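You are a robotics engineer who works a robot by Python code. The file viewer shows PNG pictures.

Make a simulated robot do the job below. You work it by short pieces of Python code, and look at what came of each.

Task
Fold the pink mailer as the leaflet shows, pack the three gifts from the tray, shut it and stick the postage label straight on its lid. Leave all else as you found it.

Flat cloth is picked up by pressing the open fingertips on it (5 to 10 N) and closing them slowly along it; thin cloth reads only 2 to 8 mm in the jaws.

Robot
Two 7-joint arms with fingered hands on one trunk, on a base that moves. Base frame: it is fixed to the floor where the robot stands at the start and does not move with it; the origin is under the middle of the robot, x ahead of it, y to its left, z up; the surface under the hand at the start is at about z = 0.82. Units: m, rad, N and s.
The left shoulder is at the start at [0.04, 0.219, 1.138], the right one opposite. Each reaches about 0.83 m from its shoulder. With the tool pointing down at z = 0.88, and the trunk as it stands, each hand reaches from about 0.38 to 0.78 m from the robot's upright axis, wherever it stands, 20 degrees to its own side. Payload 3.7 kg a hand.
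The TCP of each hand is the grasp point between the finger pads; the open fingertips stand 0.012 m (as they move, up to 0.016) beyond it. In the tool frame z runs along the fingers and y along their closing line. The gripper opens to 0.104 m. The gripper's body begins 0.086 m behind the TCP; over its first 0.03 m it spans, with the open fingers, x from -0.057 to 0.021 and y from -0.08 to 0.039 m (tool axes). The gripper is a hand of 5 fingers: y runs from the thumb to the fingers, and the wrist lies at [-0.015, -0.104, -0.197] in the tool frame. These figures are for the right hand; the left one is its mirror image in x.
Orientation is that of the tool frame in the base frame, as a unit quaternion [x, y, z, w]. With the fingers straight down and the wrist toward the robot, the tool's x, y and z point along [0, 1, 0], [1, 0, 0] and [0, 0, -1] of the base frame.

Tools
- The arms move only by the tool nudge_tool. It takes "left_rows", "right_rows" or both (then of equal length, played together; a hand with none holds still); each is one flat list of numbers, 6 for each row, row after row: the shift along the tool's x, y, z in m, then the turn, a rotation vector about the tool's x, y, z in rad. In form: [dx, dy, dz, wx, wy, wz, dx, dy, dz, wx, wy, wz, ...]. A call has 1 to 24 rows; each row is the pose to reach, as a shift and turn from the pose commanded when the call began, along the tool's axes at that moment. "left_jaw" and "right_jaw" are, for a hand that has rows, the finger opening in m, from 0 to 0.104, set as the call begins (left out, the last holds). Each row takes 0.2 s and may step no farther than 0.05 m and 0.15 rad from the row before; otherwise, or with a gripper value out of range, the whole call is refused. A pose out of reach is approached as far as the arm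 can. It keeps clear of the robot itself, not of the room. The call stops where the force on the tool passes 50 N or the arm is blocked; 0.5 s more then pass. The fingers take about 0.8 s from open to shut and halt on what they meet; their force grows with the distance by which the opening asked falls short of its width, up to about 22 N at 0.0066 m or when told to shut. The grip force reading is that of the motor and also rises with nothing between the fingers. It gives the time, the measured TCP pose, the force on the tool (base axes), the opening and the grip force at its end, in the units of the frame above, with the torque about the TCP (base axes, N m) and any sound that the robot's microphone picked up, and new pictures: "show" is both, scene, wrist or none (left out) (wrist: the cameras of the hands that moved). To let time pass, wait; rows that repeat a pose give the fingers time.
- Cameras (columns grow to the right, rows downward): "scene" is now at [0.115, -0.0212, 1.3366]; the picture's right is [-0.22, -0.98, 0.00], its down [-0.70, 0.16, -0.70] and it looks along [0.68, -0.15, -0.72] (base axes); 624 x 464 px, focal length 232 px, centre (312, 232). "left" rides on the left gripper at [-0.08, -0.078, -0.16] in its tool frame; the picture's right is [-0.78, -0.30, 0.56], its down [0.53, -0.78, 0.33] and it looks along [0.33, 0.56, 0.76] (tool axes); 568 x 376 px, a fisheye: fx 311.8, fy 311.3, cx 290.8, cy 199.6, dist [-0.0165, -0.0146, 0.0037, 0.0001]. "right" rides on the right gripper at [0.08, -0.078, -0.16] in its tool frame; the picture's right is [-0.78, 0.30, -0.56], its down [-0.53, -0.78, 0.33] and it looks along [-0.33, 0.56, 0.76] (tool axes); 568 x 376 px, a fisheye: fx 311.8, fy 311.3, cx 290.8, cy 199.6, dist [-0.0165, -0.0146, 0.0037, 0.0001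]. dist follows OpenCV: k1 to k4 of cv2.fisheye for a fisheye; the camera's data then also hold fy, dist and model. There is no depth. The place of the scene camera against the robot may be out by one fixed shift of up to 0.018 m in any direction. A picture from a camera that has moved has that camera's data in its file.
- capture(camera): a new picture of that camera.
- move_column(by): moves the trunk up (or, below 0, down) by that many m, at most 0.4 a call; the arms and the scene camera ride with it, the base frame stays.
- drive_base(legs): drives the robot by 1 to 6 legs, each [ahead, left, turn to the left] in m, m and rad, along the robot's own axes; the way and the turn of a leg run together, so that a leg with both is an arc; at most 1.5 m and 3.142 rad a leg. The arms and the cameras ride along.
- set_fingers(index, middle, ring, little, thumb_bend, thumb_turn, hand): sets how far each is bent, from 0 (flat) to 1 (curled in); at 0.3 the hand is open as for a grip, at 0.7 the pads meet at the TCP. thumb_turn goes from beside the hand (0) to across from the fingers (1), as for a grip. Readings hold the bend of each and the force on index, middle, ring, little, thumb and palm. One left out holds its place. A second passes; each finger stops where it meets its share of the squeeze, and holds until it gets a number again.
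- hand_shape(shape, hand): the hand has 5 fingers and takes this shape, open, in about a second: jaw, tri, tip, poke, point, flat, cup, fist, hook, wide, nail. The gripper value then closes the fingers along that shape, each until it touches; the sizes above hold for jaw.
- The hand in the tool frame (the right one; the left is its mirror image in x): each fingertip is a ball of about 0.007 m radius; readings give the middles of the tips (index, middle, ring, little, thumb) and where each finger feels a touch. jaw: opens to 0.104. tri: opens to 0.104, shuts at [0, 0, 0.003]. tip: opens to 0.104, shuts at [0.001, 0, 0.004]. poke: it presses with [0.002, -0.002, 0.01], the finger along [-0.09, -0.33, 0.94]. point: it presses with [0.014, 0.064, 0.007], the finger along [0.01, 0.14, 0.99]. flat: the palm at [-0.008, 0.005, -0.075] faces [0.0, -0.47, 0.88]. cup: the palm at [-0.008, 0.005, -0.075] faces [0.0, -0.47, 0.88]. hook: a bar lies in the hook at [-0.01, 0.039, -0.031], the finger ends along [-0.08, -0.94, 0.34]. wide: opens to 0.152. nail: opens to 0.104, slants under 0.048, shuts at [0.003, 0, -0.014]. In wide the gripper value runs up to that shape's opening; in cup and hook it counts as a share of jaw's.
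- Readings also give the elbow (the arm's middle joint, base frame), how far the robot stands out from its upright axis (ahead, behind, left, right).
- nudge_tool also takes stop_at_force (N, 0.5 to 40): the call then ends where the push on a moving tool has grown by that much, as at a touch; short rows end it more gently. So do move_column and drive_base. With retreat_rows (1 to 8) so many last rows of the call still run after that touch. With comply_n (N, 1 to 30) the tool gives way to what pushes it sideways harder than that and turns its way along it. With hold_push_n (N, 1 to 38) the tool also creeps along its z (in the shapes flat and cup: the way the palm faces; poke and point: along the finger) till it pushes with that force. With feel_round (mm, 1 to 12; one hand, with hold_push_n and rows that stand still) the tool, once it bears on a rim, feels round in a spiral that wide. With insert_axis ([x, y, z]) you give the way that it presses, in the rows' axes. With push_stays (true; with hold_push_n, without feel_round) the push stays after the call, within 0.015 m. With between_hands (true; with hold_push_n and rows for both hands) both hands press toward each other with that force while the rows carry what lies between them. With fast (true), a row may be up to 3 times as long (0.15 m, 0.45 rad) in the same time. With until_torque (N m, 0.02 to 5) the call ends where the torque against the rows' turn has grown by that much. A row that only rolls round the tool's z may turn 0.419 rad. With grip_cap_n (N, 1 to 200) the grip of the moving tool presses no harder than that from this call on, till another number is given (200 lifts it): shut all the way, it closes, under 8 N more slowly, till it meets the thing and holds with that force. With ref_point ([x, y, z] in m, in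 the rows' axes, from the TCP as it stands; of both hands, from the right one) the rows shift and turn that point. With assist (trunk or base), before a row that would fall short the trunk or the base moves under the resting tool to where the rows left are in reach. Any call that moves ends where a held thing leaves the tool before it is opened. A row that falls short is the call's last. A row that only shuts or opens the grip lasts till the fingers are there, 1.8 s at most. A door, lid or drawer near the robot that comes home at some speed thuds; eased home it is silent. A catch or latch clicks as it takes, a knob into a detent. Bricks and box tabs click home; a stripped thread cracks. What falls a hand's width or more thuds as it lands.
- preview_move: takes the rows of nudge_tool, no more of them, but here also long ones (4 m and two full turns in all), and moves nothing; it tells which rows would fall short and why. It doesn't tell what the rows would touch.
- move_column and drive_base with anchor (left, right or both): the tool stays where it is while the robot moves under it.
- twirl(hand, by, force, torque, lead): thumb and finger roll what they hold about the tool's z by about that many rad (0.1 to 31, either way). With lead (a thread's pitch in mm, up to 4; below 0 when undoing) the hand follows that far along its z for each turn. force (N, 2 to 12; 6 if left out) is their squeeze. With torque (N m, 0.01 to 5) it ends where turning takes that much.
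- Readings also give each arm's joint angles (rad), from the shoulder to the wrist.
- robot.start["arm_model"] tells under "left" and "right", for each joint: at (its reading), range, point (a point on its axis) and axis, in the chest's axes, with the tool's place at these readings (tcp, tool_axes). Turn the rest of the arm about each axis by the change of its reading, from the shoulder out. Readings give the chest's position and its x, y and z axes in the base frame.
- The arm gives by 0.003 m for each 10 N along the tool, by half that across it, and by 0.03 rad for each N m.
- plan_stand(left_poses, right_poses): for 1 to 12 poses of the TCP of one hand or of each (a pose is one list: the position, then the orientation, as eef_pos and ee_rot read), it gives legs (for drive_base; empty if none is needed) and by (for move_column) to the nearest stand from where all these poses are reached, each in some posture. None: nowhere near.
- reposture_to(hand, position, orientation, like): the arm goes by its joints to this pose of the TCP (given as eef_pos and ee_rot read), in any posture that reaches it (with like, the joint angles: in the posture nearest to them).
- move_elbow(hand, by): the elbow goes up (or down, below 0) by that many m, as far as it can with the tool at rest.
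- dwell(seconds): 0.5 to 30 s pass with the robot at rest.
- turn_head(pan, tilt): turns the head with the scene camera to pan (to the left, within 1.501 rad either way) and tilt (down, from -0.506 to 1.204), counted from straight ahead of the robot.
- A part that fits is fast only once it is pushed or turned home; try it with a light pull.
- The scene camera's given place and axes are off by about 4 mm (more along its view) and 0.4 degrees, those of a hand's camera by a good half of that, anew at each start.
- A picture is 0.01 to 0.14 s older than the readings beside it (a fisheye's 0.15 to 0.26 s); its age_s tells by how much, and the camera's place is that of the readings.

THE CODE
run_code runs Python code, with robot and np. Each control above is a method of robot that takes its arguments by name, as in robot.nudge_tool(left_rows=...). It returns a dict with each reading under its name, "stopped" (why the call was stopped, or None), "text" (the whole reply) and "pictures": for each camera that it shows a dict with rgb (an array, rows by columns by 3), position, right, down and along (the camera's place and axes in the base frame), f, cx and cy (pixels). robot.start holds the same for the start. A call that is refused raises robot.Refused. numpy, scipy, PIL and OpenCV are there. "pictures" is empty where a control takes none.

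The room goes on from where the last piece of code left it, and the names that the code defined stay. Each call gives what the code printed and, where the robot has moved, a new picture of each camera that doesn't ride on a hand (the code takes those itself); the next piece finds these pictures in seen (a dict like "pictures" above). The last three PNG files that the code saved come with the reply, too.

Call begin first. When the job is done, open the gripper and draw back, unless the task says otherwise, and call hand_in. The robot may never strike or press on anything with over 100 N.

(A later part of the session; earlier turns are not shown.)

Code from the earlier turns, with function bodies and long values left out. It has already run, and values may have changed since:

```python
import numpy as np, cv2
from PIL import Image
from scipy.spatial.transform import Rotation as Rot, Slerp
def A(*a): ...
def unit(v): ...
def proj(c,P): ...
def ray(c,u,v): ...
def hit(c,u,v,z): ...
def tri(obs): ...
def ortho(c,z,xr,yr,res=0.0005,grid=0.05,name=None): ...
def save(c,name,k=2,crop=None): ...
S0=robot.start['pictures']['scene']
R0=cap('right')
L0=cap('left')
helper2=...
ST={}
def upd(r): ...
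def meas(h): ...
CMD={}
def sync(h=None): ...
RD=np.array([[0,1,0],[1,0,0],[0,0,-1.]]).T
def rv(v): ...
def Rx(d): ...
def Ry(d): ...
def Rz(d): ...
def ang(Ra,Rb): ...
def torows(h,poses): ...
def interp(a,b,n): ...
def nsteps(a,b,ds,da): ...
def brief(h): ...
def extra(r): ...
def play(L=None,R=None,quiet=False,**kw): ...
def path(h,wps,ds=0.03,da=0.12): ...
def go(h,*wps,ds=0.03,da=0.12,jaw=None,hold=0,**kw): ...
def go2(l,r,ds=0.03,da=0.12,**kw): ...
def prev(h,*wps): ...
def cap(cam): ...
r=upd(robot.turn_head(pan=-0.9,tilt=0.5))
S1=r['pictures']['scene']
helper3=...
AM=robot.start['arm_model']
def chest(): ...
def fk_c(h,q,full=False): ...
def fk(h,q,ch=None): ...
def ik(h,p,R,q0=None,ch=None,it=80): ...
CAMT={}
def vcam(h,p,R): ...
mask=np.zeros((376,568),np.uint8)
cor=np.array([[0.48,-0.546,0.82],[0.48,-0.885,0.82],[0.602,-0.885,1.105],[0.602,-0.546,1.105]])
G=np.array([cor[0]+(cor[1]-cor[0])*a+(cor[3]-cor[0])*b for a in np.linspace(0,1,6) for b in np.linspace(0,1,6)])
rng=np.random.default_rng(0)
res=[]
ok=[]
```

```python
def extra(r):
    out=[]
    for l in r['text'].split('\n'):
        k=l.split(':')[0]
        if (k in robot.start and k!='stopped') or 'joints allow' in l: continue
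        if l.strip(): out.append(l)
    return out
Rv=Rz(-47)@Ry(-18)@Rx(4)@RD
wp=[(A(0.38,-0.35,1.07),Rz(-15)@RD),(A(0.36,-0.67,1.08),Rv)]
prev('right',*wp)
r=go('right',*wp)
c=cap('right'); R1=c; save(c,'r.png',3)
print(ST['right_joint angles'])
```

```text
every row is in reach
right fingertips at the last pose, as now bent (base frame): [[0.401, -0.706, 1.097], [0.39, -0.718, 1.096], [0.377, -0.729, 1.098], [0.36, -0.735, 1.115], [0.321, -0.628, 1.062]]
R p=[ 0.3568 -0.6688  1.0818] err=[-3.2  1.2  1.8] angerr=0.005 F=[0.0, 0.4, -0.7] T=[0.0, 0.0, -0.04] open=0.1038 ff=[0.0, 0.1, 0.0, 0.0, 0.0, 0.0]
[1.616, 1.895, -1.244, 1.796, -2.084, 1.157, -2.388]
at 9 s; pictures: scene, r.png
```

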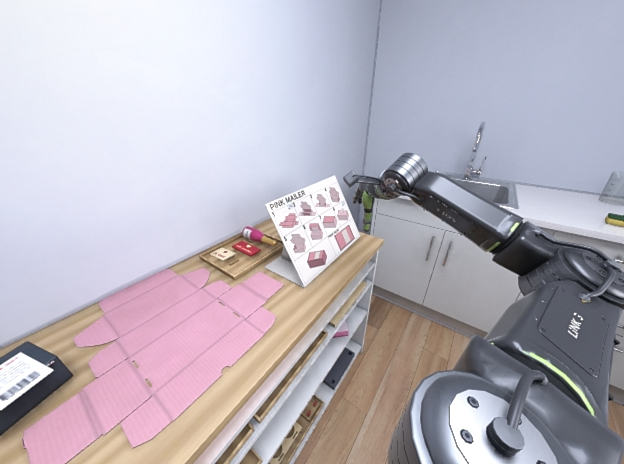

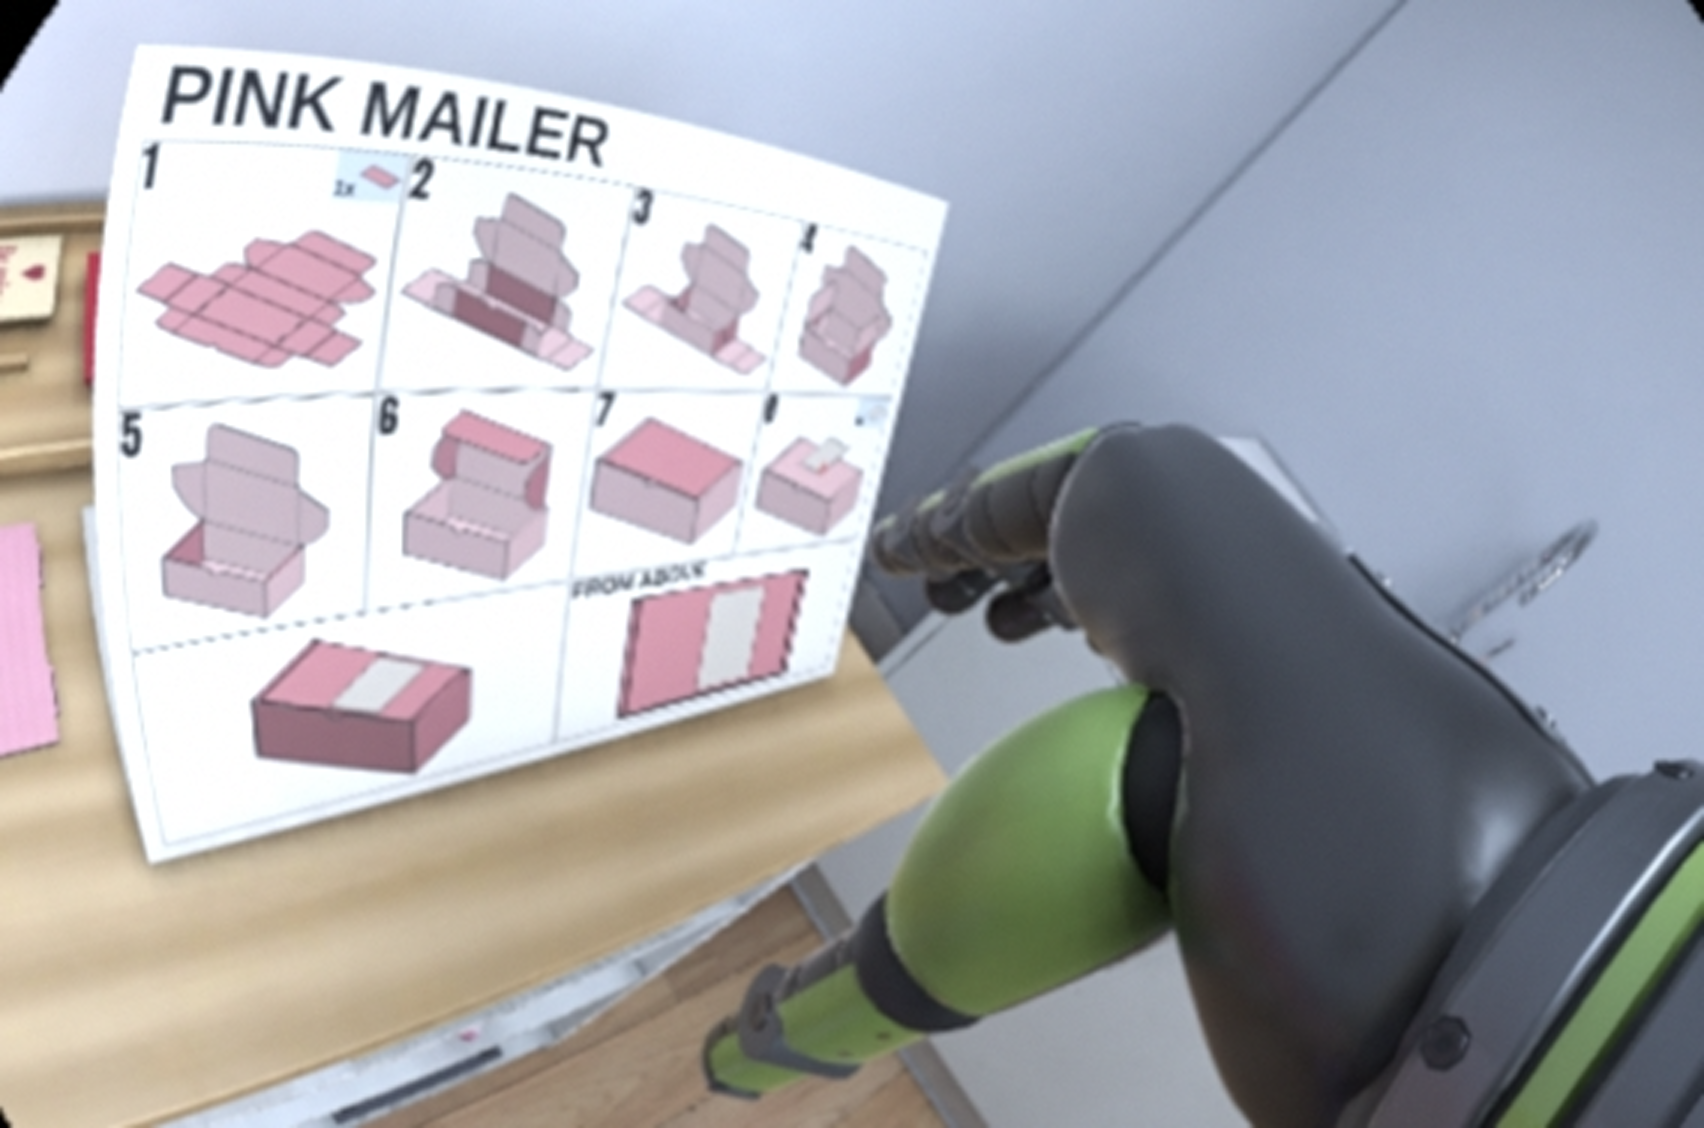

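```python
S2=seen['scene']
bl=hit(R1,150/3,862/3,0.822); br=hit(R1,833/3,675/3,0.822)
tl=tri([(R1,137/3,45/3),(S2,265,204)]); tr=tri([(R1,948/3,203/3),(S2,334,175.5)])
print(bl,br,tl,tr)
def plane_view(c,o,ex,ey,W,H,name):
    a,b=np.meshgrid(np.linspace(-0.02,1.02,W),np.linspace(-0.02,1.02,H))
    P=o+a[...,None]*ex+b[...,None]*ey; uv=proj(c,P).astype(np.float32)
    Image.fromarray(cv2.remap(c['rgb'],uv[...,0],uv[...,1],cv2.INTER_CUBIC)).save(name)
plane_view(R1,tl[0],br-bl,bl-tl[0],1500,1350,'a.png')
r=go('right',(A(0.40,-0.80,1.06),Rz(-40)@Ry(-22)@Rx(6)@RD))
R2=cap('right'); plane_view(R2,tl[0],br-bl,bl-tl[0],1500,1350,'b.png')
```

```text
[ 0.476  -0.5404  0.822 ] [ 0.4925 -0.9648  0.822 ] (array([ 0.6339, -0.5337,  1.0828]), [0.0005, 0.0005]) (array([ 0.6967, -1.0253,  1.063 ]), [0.002, 0.002])
R p=[ 0.4016 -0.7979  1.0619] err=[1.6 2.1 1.9] angerr=0.005 F=[0.9, -0.6, 0.0] T=[0.03, 0.0, 0.0] open=0.1038 ff=[0.0, 0.1, 0.0, 0.1, 0.0, 0.0]
at 12 s; pictures: scene, a.png, b.png
```

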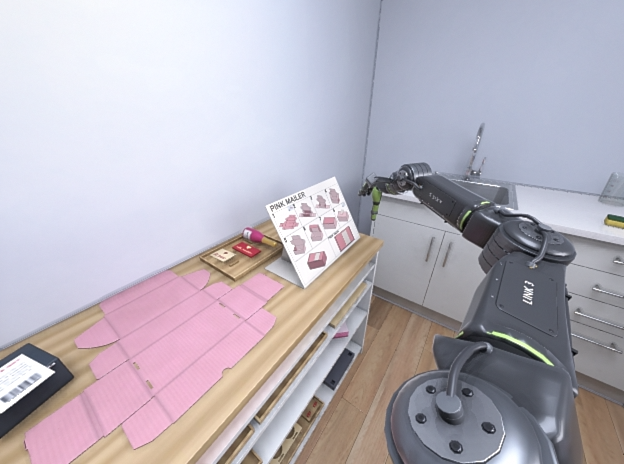

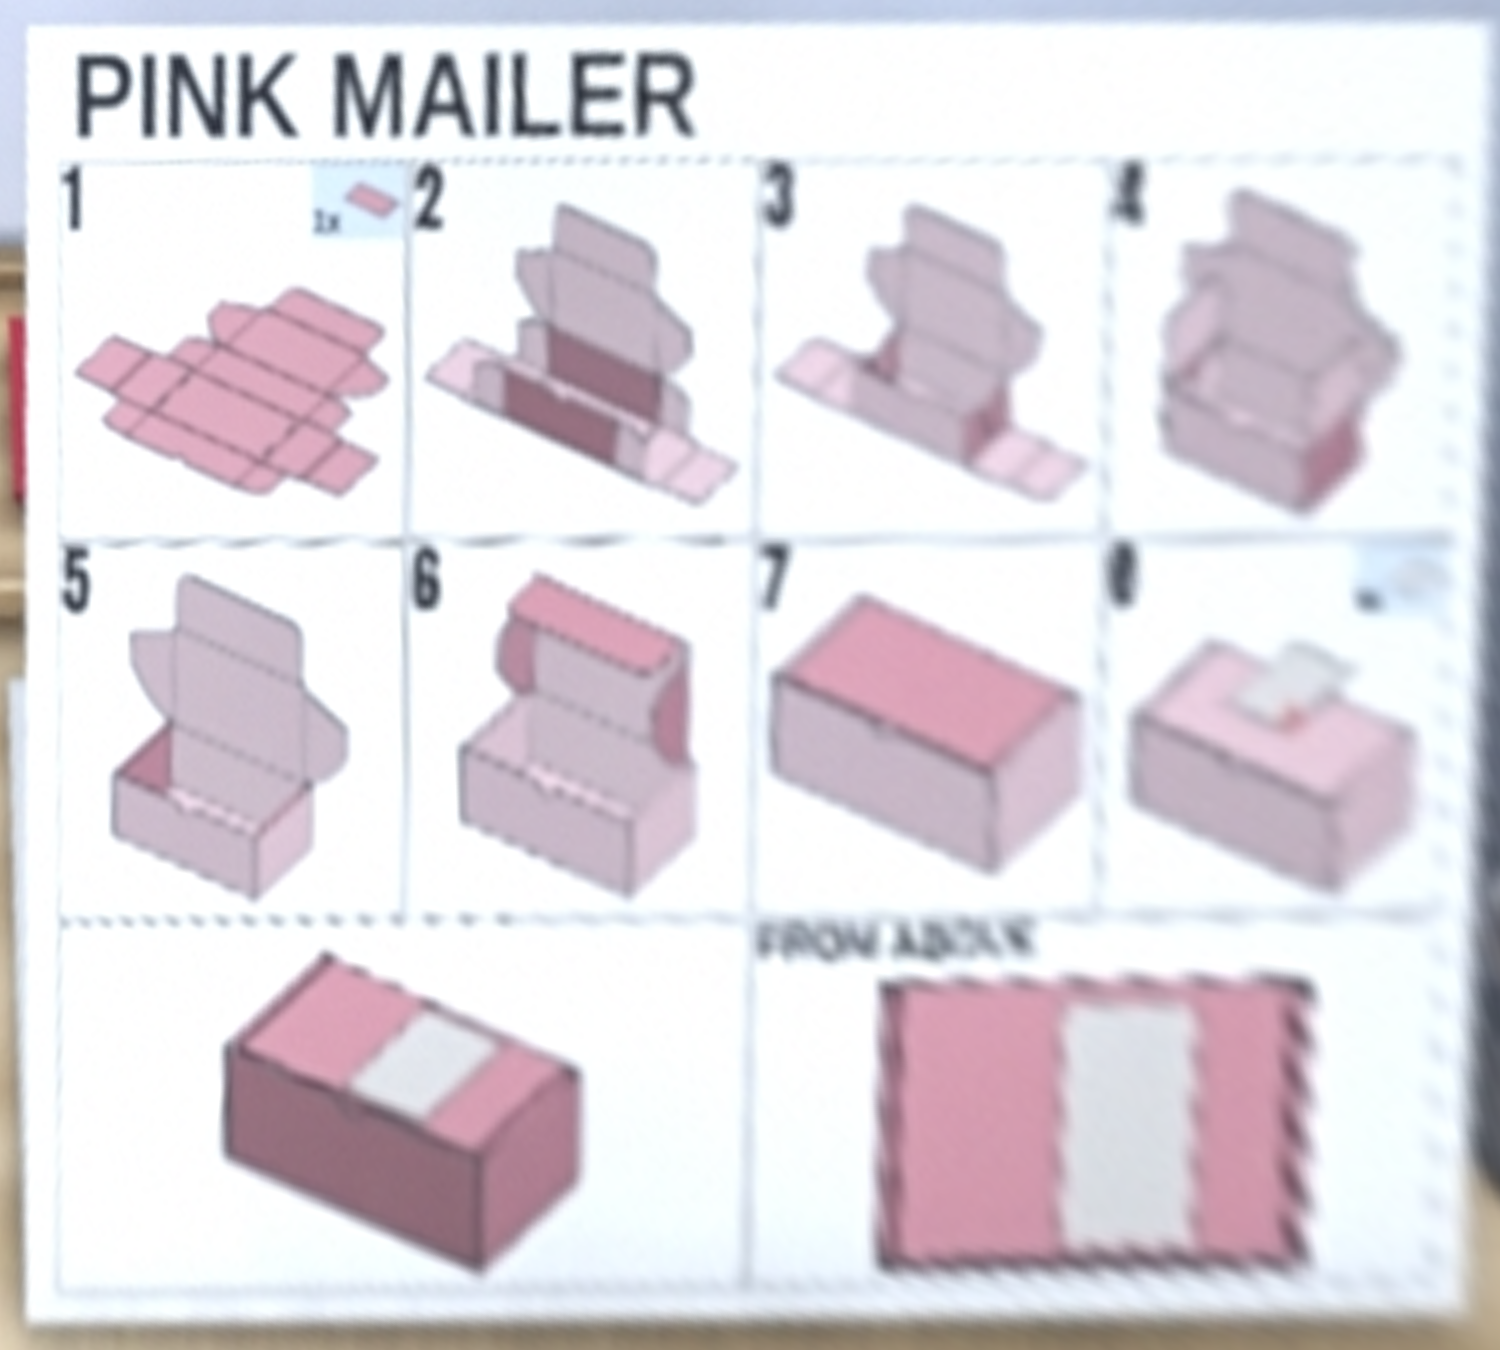

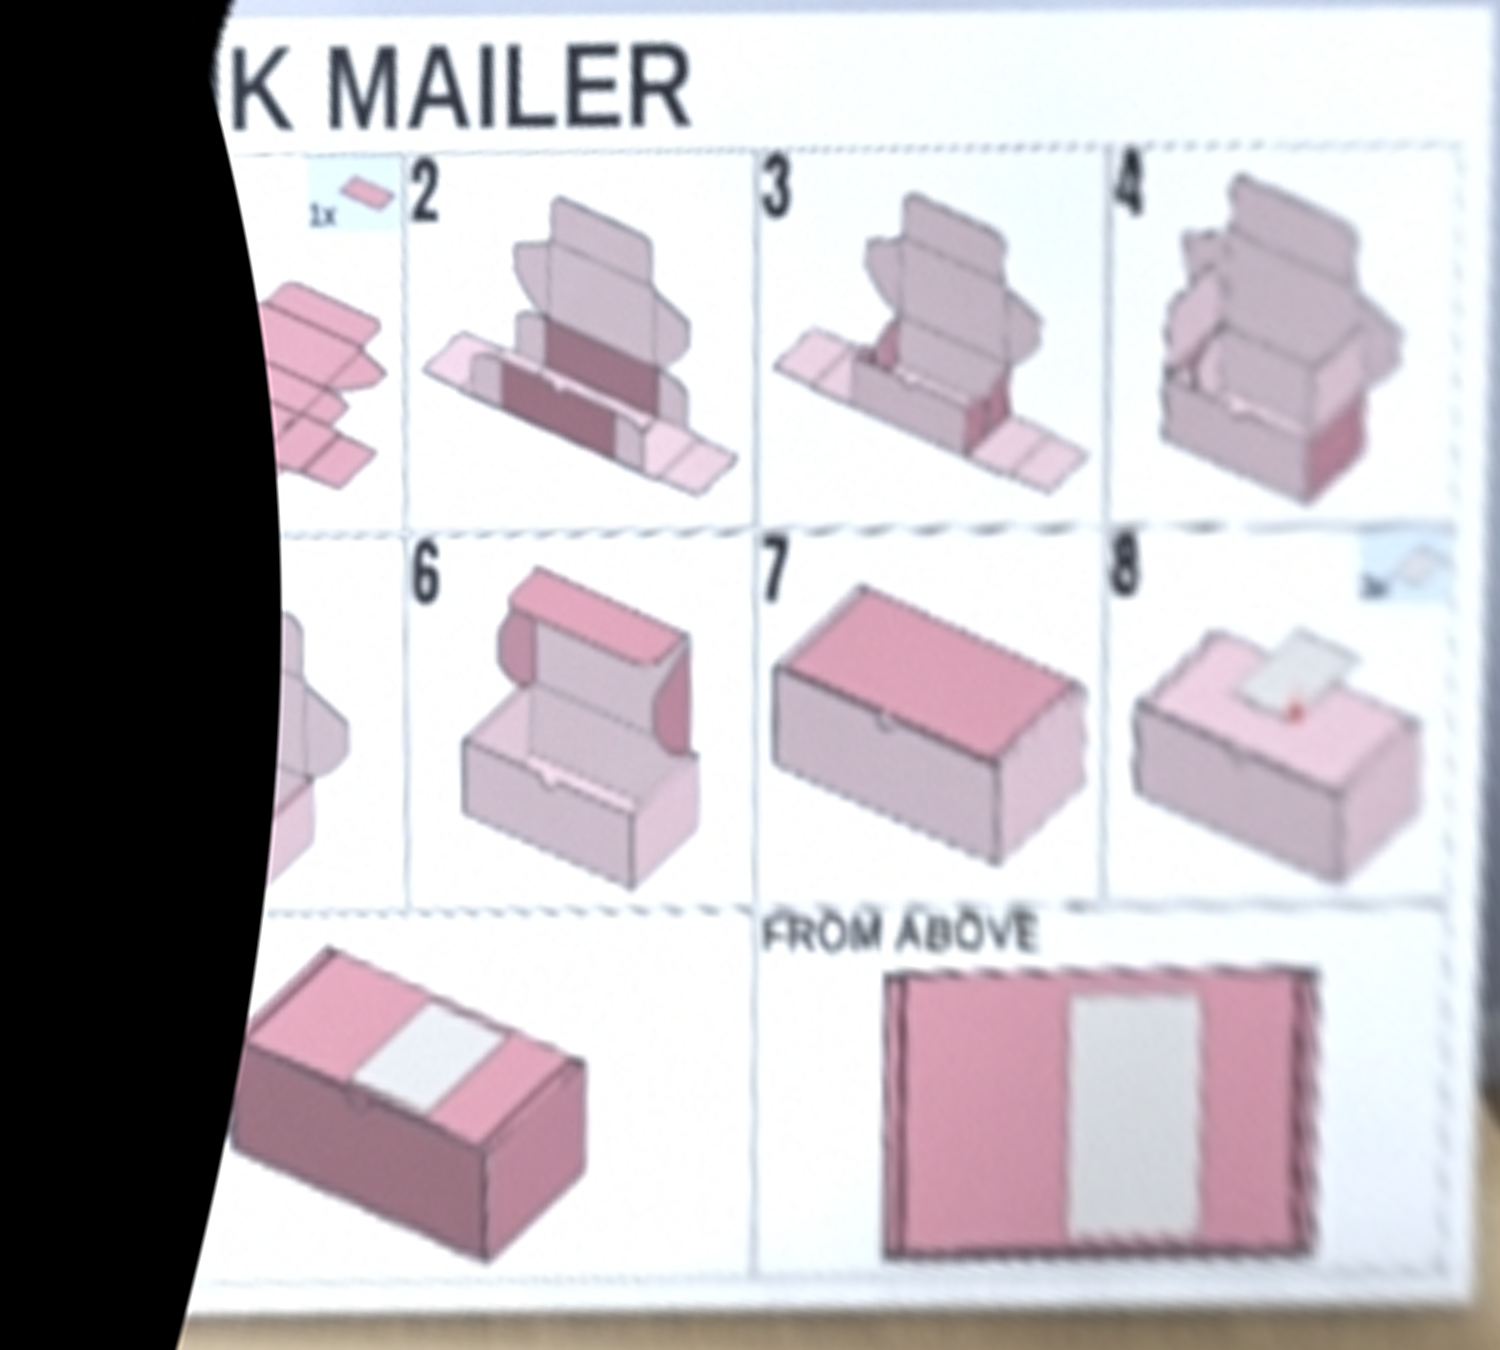

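```python
r=go('right',(A(0.36,-0.62,1.08),Rz(-30)@RD),(A(0.42,-0.25,1.05),RD))
r=go('left',(A(0.45,0.22,1.05),RD))
r=upd(robot.drive_base(legs=[[0.0,-0.235,0.0],[0,0,0.037]])); sync(); print(extra(r), ST['robot x, y, heading'])
r=upd(robot.turn_head(pan=0,tilt=0.85))
S3=r['pictures']['scene']; save(S3,'s.png',3)
print(meas('left'),meas('right'))
```

```text
R p=[ 0.419  -0.2498  1.0503] err=[-1.   0.2  0.3] angerr=0.006 F=[0.4, -0.5, 0.8] T=[-0.01, -0.01, 0.01] open=0.1038 ff=[0.0, 0.0, 0.0, 0.0, 0.0, 0.0]
L p=[0.4492 0.2212 1.0535] err=[-0.8  1.2  3.5] angerr=0.002 F=[0.3, -0.8, -0.7] T=[-0.02, 0.02, 0.03] open=0.1035 ff=[0.1, 0.0, 0.0, 0.0, 0.0, 0.0]
[] [-0.0028, -0.2364, 0.036]
(array([0.4395, 0.0015, 1.0531]), array([[-0.0424,  0.9991, -0.0014],
       [ 0.9991,  0.0424,  0.0014],
       [ 0.0014, -0.0014, -1.    ]])) (array([ 0.4288, -0.4673,  1.0523]), array([[-0.0368,  0.9993,  0.0001],
       [ 0.9993,  0.0368, -0.0028],
       [-0.0028, -0.0001, -1.    ]]))
at 23 s; pictures: scene, s.png
```

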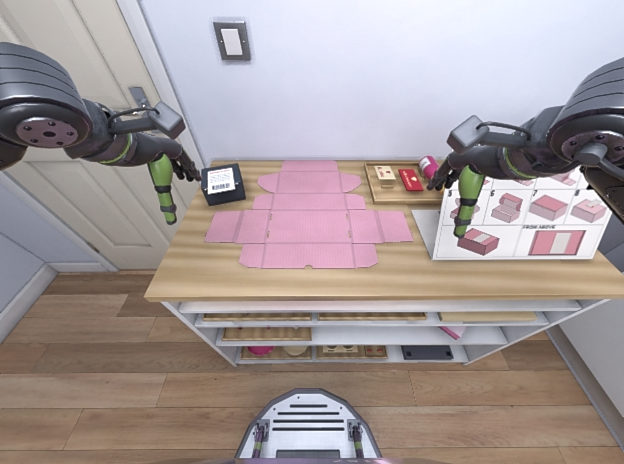

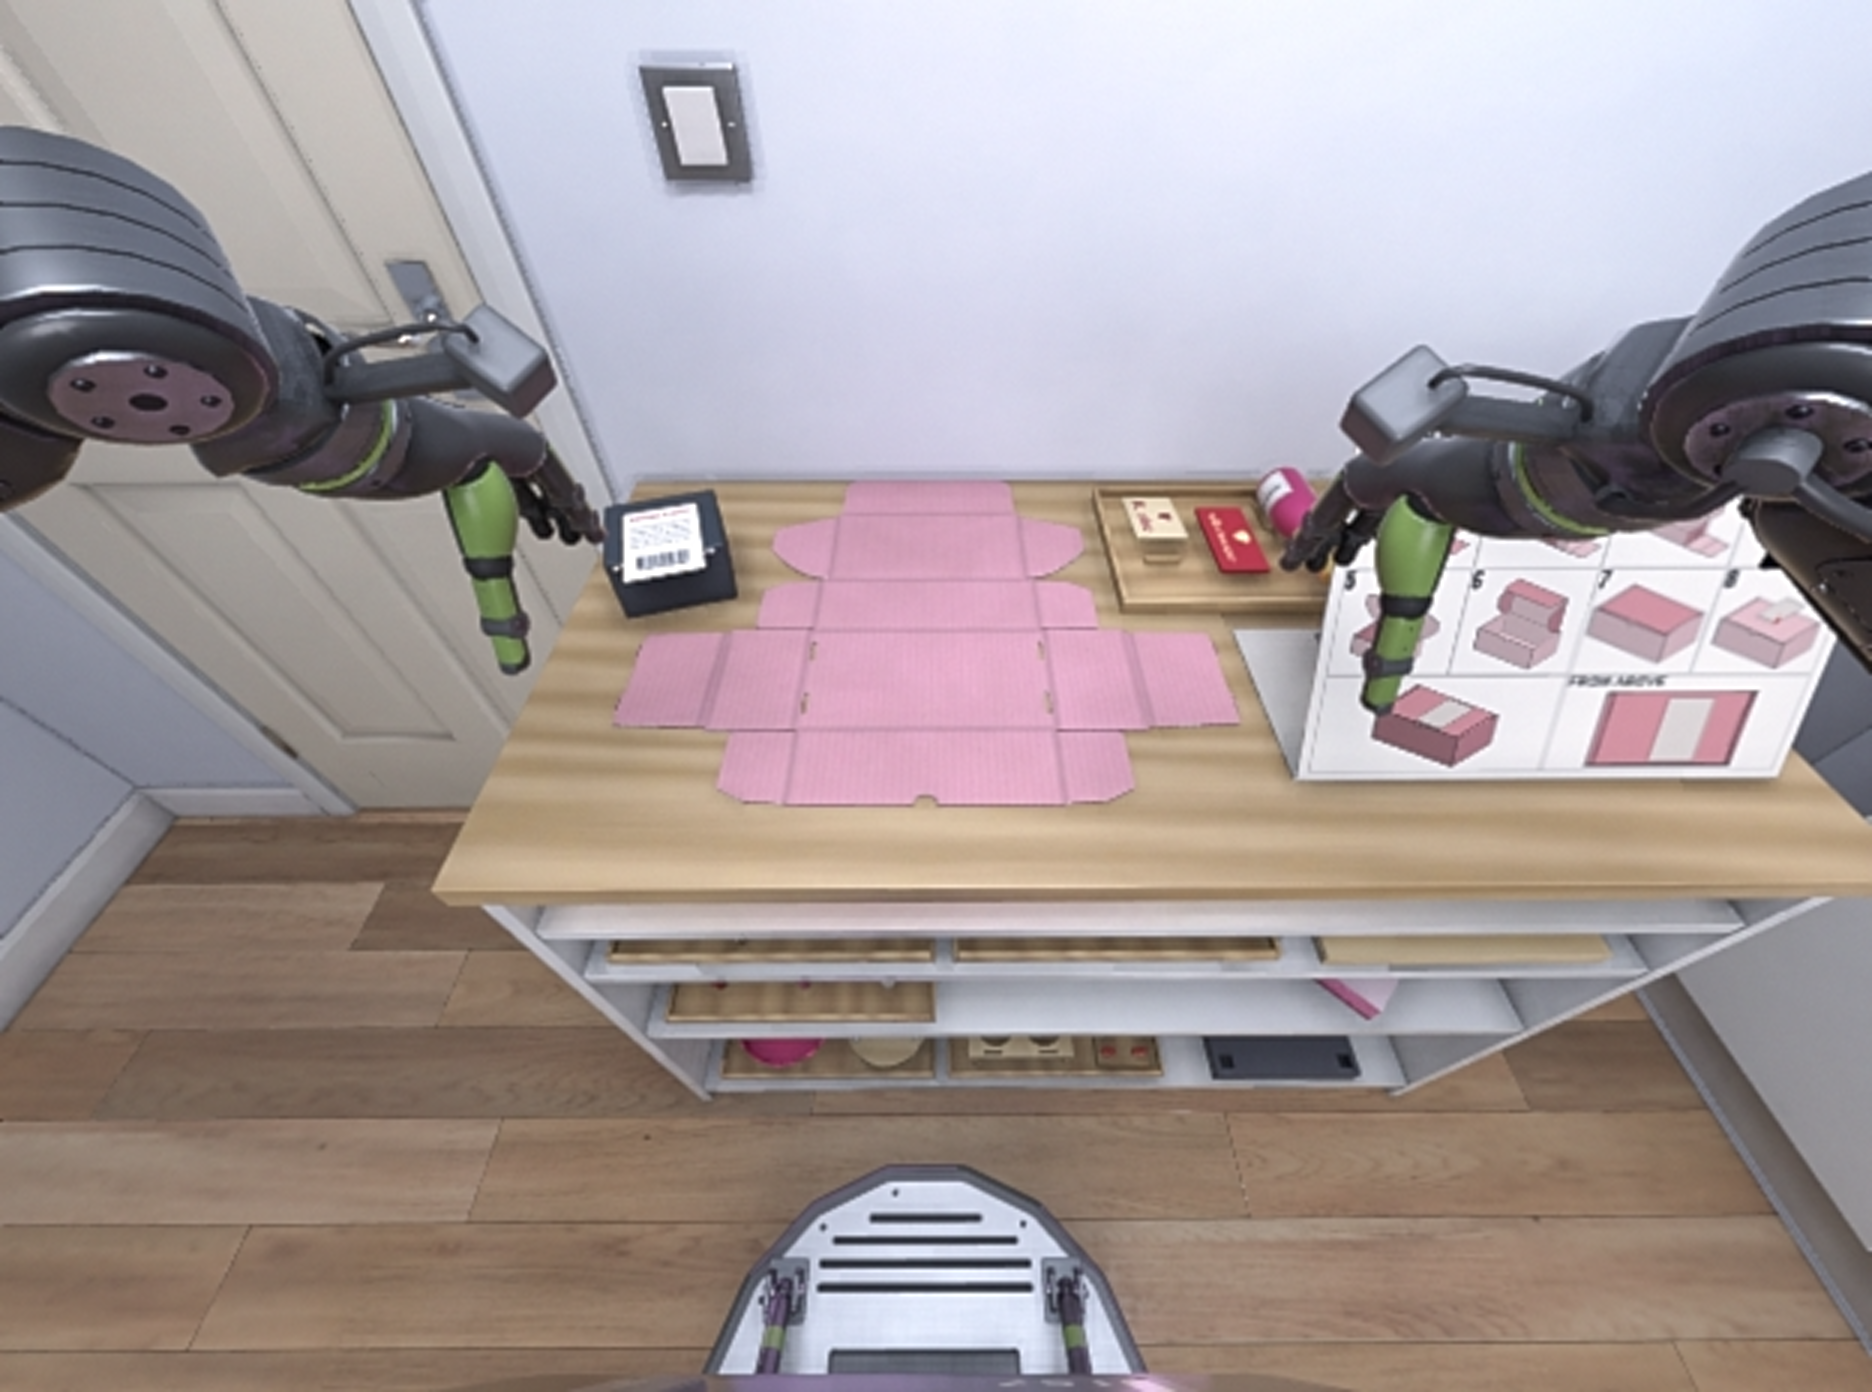

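```python
TH=np.degrees(0.04); RB=Rz(TH)@RD
r=go('right',(A(0.50,-0.34,1.0),RB))
SH={}
ims=[]
for sh in ('nail','point','poke','flat','tip','hook'):
    r=upd(robot.hand_shape(shape=sh,hand='right'))
    SH[sh]=np.array(r['right_fingertips']); print(sh,r['right_bend'],r['right_opening'],r['right_fingertips'],extra(r))
    ims.append(cap('right')['rgb'])
save(np.vstack([np.hstack(ims[:3]),np.hstack(ims[3:])]),'a.png',1.1)
r=upd(robot.hand_shape(shape='nail',hand='right'))
ims=[]
for j in (0.07,0.048,0.035,0.02,0.01,0.0):
    r=go('right',CMD['right'],jaw=j,hold=2,quiet=True)
    print(j,r['right_bend'],r['right_opening'],r['right_fingertips'])
    ims.append(cap('right')['rgb'][100:376,180:468])
save(np.vstack([np.hstack(ims[:3]),np.hstack(ims[3:])]),'b.png',2.2)
```

```text
R p=[ 0.4978 -0.3389  1.0018] err=[-2.2  1.1  1.8] angerr=0.006 F=[-0.3, -0.3, 0.3] T=[-0.01, 0.01, 0.01] open=0.1038 ff=[0.0, 0.0, 0.0, 0.0, 0.1, 0.1]
nail [0.31, 0.92, 0.93, 0.93, 0.3, 0.97] 0.1036 [[0.0009, 0.0584, 0.0033], [-0.009, -0.0043, -0.0458], [-0.0248, -0.0075, -0.0518], [-0.0368, -0.0085, -0.0573], [-0.0001, -0.0588, 0.0023]] []
point [0.26, 0.99, 0.97, 0.96, 1.0, 0.6] 0.0 [[0.0137, 0.0628, 0.0012], [-0.0105, -0.0068, -0.0563], [-0.026, -0.0097, -0.058], [-0.0379, -0.0108, -0.0604], [0.0181, 0.0324, -0.0275]] []
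poke [0.65, 0.91, 0.93, 0.93, 1.0, 0.94] 0.0 [[0.0003, 0.0077, 0.0053], [-0.0096, -0.0037, -0.0437], [-0.0251, -0.0077, -0.0515], [-0.0379, -0.0088, -0.0575], [0.0104, 0.0008, -0.0365]] []
flat [0.04, 0.02, 0.08, 0.13, 0.35, 0.24] 0.0 [[0.0101, 0.0903, -0.0164], [-0.0114, 0.1041, -0.0175], [-0.0318, 0.0898, -0.0163], [-0.0561, 0.0677, -0.0285], [0.0432, 0.0549, -0.0468]] []
tip [0.31, 0.92, 0.93, 0.92, 0.33, 0.9] 0.0932 [[-0.0002, 0.0589, 0.0017], [-0.0089, -0.0033, -0.045], [-0.025, -0.0077, -0.0516], [-0.0376, -0.0082, -0.0563], [0.009, -0.0527, 0.004]] []
hook [0.55, 0.5, 0.57, 0.63, 0.34, 0.13] 0.0401 [[0.0082, 0.036, -0.014], [-0.0117, 0.0386, -0.0097], [-0.0275, 0.0323, -0.0145], [-0.0473, 0.0247, -0.0298], [0.0474, 0.0497, -0.0419]] []
R p=[ 0.4973 -0.3385  1.0011] err=[-2.7  1.5  1.1] angerr=0.006 F=[-0.2, -0.2, -1.2] T=[0.04, 0.03, 0.01] open=0.0702 ff=[0.1, 0.2, 0.0, 0.0, 0.0, 0.1]
  >> ['left_mean force: [0.02, 0.16, -0.02]', 'right_mean force: [-0.06, -0.07, -0.18]']
0.07 [0.43, 0.93, 0.95, 0.96, 0.44, 1.0] 0.0702 [[0.0003, 0.0418, 0.0034], [-0.0091, -0.0038, -0.0471], [-0.025, -0.0087, -0.0548], [-0.0358, -0.0078, -0.0626], [-0.0009, -0.0429, 0.0023]]
R p=[ 0.4973 -0.3385  1.0011] err=[-2.7  1.5  1.1] angerr=0.006 F=[-0.4, -0.4, 0.2] T=[-0.01, -0.01, 0.02] open=0.0490 ff=[0.0, 0.0, 0.0, 0.0, 0.0, 0.1]
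  >> ['left_mean force: [-0.06, -0.09, 0.21]', 'right_mean force: [-0.08, 0.14, 0.09]']
0.048 [0.6, 0.93, 0.95, 0.96, 0.38, 1.0] 0.049 [[0.0014, 0.0304, -0.0145], [-0.0091, -0.0038, -0.0471], [-0.0239, -0.0074, -0.0561], [-0.0363, -0.0082, -0.0622], [0.0008, -0.0313, -0.0137]]
R p=[ 0.4973 -0.3385  1.0011] err=[-2.7  1.5  1.1] angerr=0.006 F=[-0.5, -0.4, 0.9] T=[0.03, -0.03, 0.05] open=0.0348 ff=[0.0, 0.1, 0.0, 0.1, 0.0, 0.0]
  >> ['left_mean force: [-0.03, 0.04, 0.02]', 'right_mean force: [-0.11, 0.28, 0.01]']
0.035 [0.67, 0.93, 0.95, 0.96, 0.49, 1.0] 0.0348 [[0.0022, 0.0255, -0.0142], [-0.0091, -0.0038, -0.0471], [-0.0246, -0.0067, -0.0555], [-0.0358, -0.0077, -0.0617], [0.0009, -0.0249, -0.0154]]
R p=[ 0.4973 -0.3385  1.0011] err=[-2.7  1.5  1.1] angerr=0.006 F=[-0.1, 0.1, -0.3] T=[0.01, -0.01, -0.04] open=0.0193 ff=[0.1, 0.0, 0.0, 0.0, 0.0, 0.0]
  >> ['left_mean force: [0.26, -0.02, -0.04]', 'right_mean force: [0.03, -0.17, 0.07]']
0.02 [0.72, 0.93, 0.95, 0.96, 0.5, 1.0] 0.0193 [[0.0024, 0.0164, -0.0135], [-0.0091, -0.0038, -0.0471], [-0.0252, -0.007, -0.0564], [-0.0369, -0.0077, -0.0624], [0.0022, -0.0185, -0.0152]]
R p=[ 0.4973 -0.3385  1.0011] err=[-2.7  1.5  1.1] angerr=0.006 F=[0.4, 0.1, -0.5] T=[0.0, 0.03, 0.03] open=0.0104 ff=[0.0, 0.0, 0.1, 0.0, 0.1, 0.1]
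  >> ['left_mean force: [0.06, 0.05, -0.08]', 'right_mean force: [0.1, -0.09, 0.17]']
0.01 [0.74, 0.93, 0.95, 0.96, 0.5, 1.0] 0.0104 [[0.0024, 0.0121, -0.0138], [-0.0091, -0.0038, -0.0471], [-0.0257, -0.0074, -0.0555], [-0.0353, -0.0074, -0.0614], [0.0027, -0.0129, -0.0153]]
R p=[ 0.4973 -0.3385  1.0011] err=[-2.7  1.5  1.1] angerr=0.006 F=[-0.5, 1.0, 0.0] T=[-0.01, -0.02, -0.03] open=0.0000 ff=[0.1, 0.0, 0.0, 0.0, 0.0, 0.0]
  >> ['left_mean force: [-0.08, 0.0, 0.05]', 'right_mean force: [0.06, 0.06, 0.23]']
0.0 [0.77, 0.96, 0.98, 1.0, 0.52, 1.0] 0.0 [[0.0055, 0.0037, -0.0149], [-0.0093, -0.0031, -0.0515], [-0.0248, -0.0069, -0.0597], [-0.0357, -0.0064, -0.0658], [0.0026, -0.0056, -0.0158]]
at 42 s; pictures: scene, a.png, b.png
```

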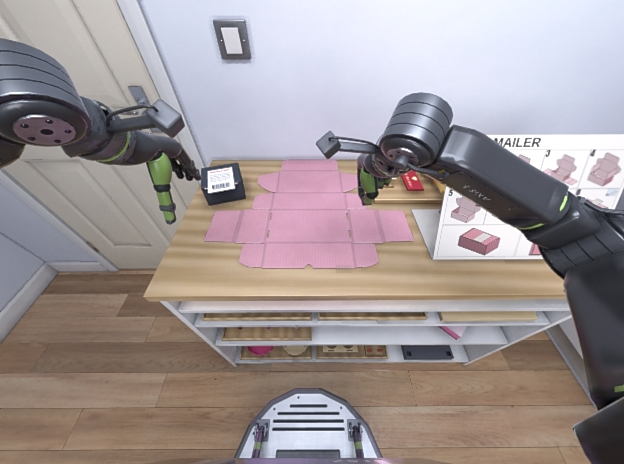

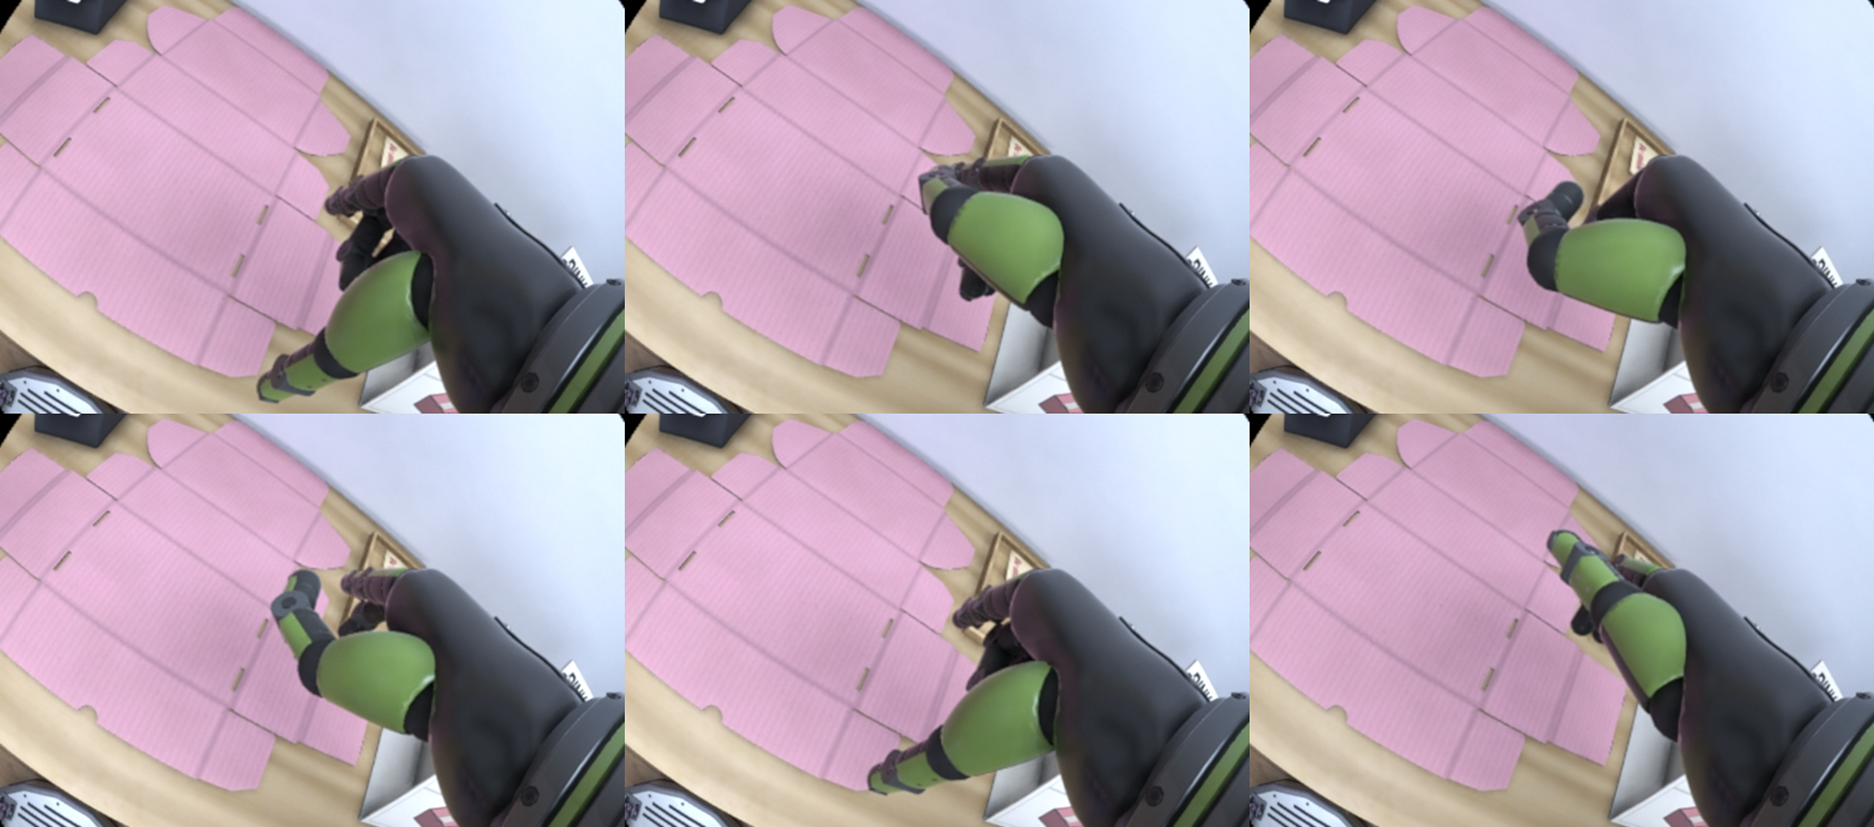

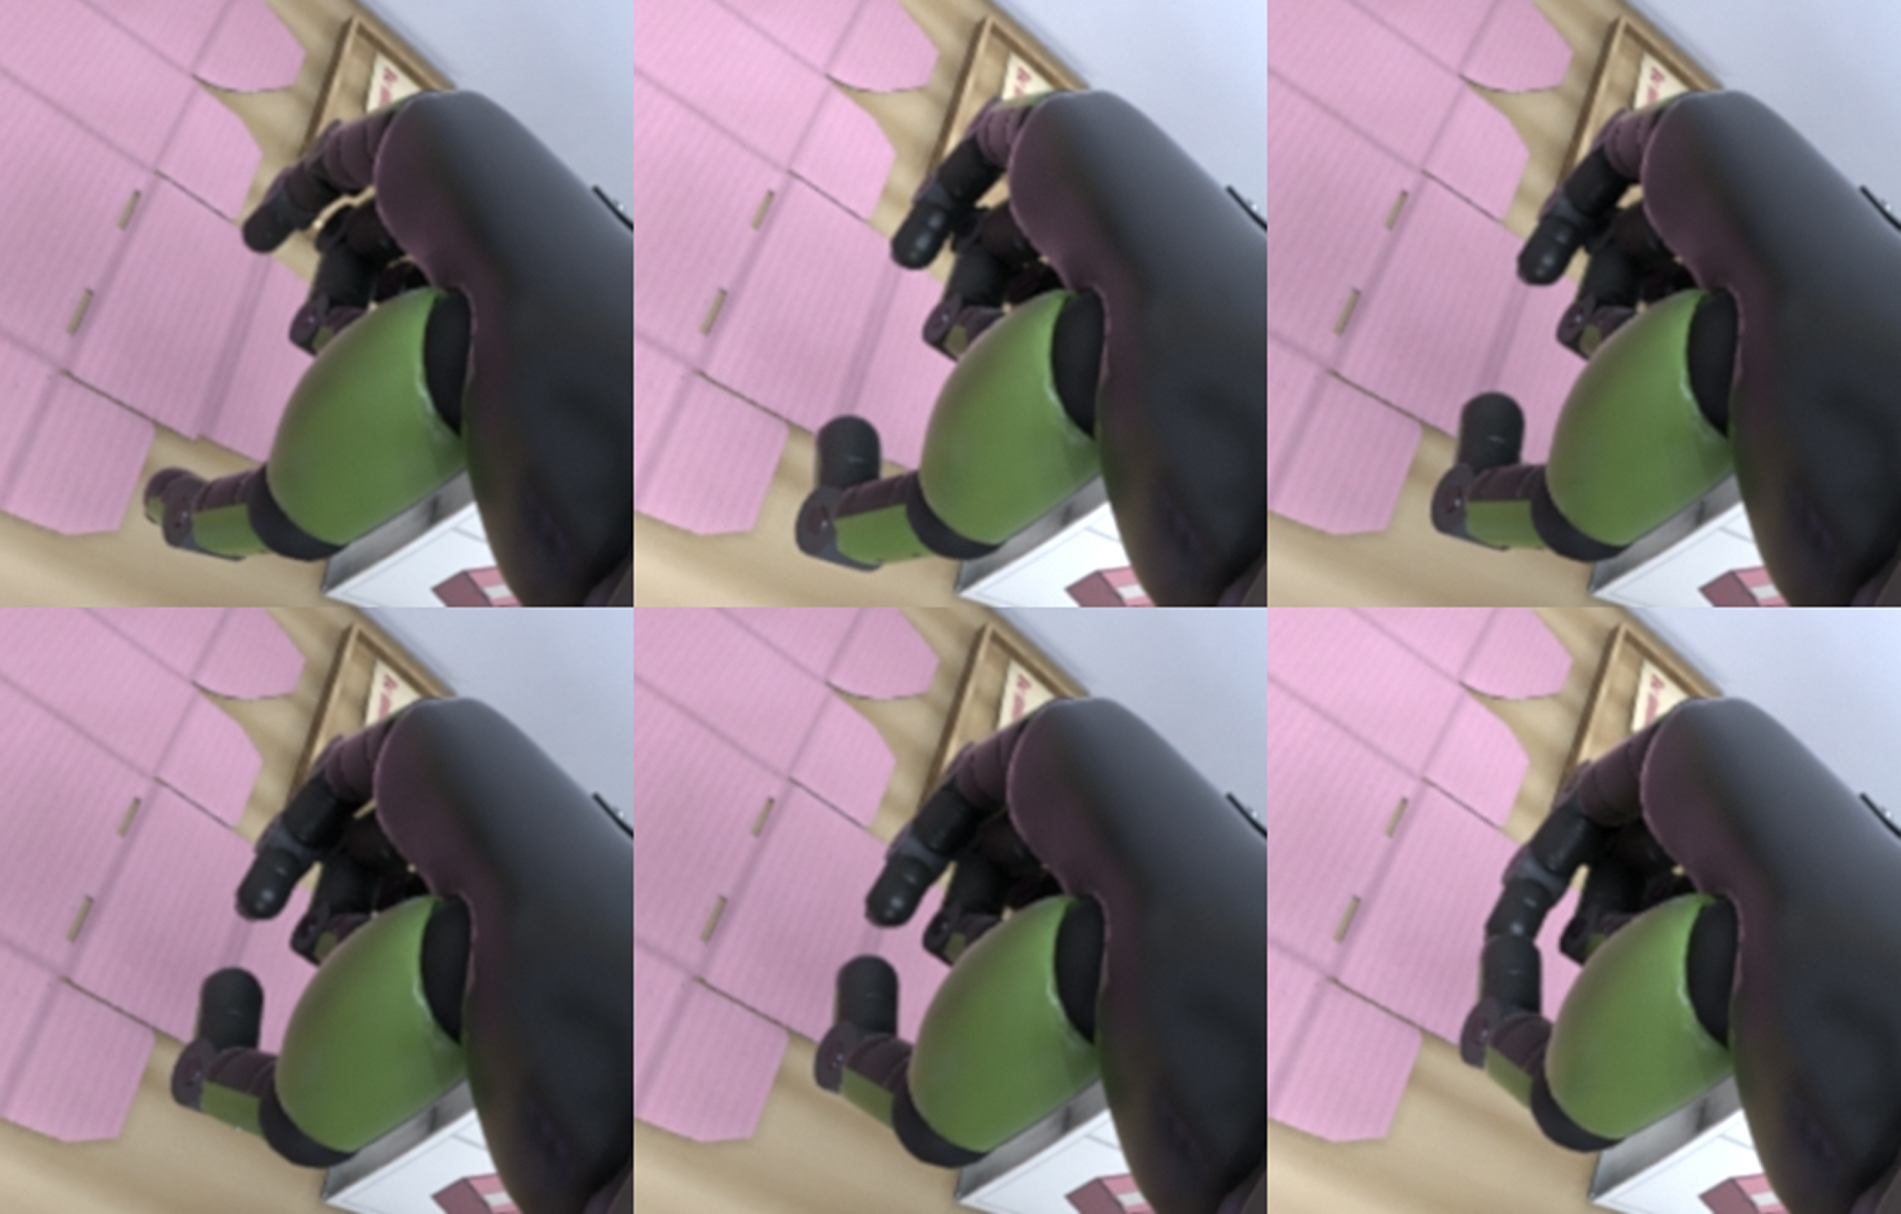

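```python
def extra(r):
    out=[]
    for l in r['text'].split('\n'):
        k=l.split(':')[0]
        if (k in robot.start and k!='stopped') or 'joints allow' in l or 'mean force' in k: continue
        if l.strip(): out.append(l)
    return out
def brief(h):
    p,R=meas(h); pc,Rc=CMD[h]
    s='%s p=%s err=%s ang=%.3f F=%s T=%s open=%.4f ff=%s'%(h[0].upper(),p,np.round((p-pc)*1000,1),ang(R,Rc),ST[h+'_contact_force'],ST[h+'_torque'],ST[h+'_opening'],ST[h+'_finger forces'])
    if ST.get(h+'_mean force') is not None: s+=' meanF=%s'%ST[h+'_mean force']
    return s
def upd(r):
    for h in('left','right'): ST.pop(h+'_mean force',None)
    for k,v in r.items():
        if k not in('pictures',): ST[k]=v
    return r
r=go('right',(A(0.50,-0.30,0.93),RB),jaw=0.04)
maskL=mask[:,::-1].copy()
def look(h,pts,lo,hi,yaw,pit,rol,N=20000,score=None,keep=None,n=5):
    m=mask if h=='right' else maskL; out=[]; rng=np.random.default_rng(1); pts=np.array(pts)
    for i in range(N):
        p=rng.uniform(lo,hi); e=(rng.uniform(*yaw),rng.uniform(*pit),rng.uniform(*rol)); R=Rz(e[0])@Ry(e[1])@Rx(e[2])@RD
        if keep and not keep(p,R): continue
        c=vcam(h,p,R); uv=proj(c,pts)
        if uv.min()<15 or uv[:,0].max()>550 or uv[:,1].max()>360: continue
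        if m[uv[:,1].astype(int),uv[:,0].astype(int)].any(): continue
        out.append((score(c) if score else np.linalg.norm(c['position']-pts.mean(0)),p,R,e))
    out.sort(key=lambda x:x[0]); res=[]
    for s,p,R,e in out[:150]:
        q,er=ik(h,p,R)
        if er<1e-3:
            res.append((p,R)); print(round(s,3),p,np.round(e),q,vcam(h,p,R)['position'])
            if len(res)>=n: break
    return res
tgt=A(0.50,-0.30,0.945)
res=look('left',[tgt+A(0.04,0,0),tgt-A(0.04,0,0),tgt+A(0,0,0.04),tgt-A(0,0,0.03)],[0.4,-0.22,0.88],[0.7,-0.05,1.0],(-100,0),(-75,-20),(-40,40),
  score=lambda c:np.linalg.norm(c['position']-A(0.5,-0.12,0.96)),keep=lambda p,R:np.linalg.norm(p-tgt)>0.14)
```

```text
R p=[ 0.499  -0.2991  0.929 ] err=[-1.   0.9 -1. ] ang=0.008 F=[0.4, 0.1, 0.0] T=[-0.02, -0.01, -0.01] open=0.0411 ff=[0.0, 0.0, 0.0, 0.0, 0.0, 0.0]
0.035 [ 0.6302 -0.2136  0.9506] [-71. -60.   8.] [ 1.2852  0.4932 -1.6728  1.0808  0.5433  0.7026  0.7822] [ 0.4799 -0.0913  0.9546]
0.048 [ 0.6106 -0.213   0.9081] [-49. -38. -22.] [ 1.0112  0.4246 -1.0071  1.0964  2.2084 -0.7138 -0.9893] [ 0.4868 -0.0945  0.9986]
0.049 [ 0.6218 -0.2172  0.8837] [-63. -34. -18.] [ 1.1472  0.2229 -1.0336  0.6286  2.2612 -1.0681 -1.2405] [ 0.5231 -0.0858  0.9866]
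0.049 [ 0.6434 -0.2035  0.9614] [-80. -43.  20.] [ 1.7496  0.3796 -2.353   1.1538  1.0162  0.681   0.5869] [ 0.4908 -0.0896  0.9975]
0.051 [ 0.6188 -0.203   0.9488] [-67. -62.  11.] [ 1.0014  0.5565 -1.2207  1.2684  0.1399  0.4873  0.8823] [ 0.456  -0.0977  0.9457]
at 43 s; pictures: scene
```

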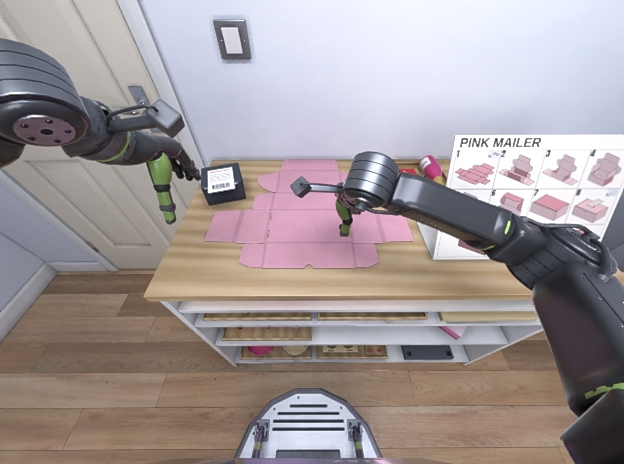

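```python
Rl=Rz(-68)@Ry(-52)@Rx(8)@RD
wp=[(A(0.56,-0.08,1.02),Rz(-35)@Ry(-25)@RD),(A(0.63,-0.21,0.95),Rl)]
prev('left',*wp)
r=go('left',*wp)
c=cap('left'); save(c,'l.png',3)
print(ST['left_joint angles'])
```

```text
every row is in reach
left fingertips at the last pose, as now bent (base frame): [[0.639, -0.248, 0.993], [0.655, -0.241, 0.995], [0.668, -0.231, 0.999], [0.673, -0.21, 1.01], [0.617, -0.178, 0.902]]
L p=[ 0.63   -0.2091  0.9496] err=[ 0.   0.9 -0.4] ang=0.007 F=[0.4, -0.5, 0.1] T=[0.03, 0.05, -0.01] open=0.1035 ff=[0.1, 0.0, 0.1, 0.0, 0.0, 0.1]
[0.883, 0.403, -0.785, 1.211, 2.18, -0.641, -1.401]
at 46 s; pictures: scene, l.png
```

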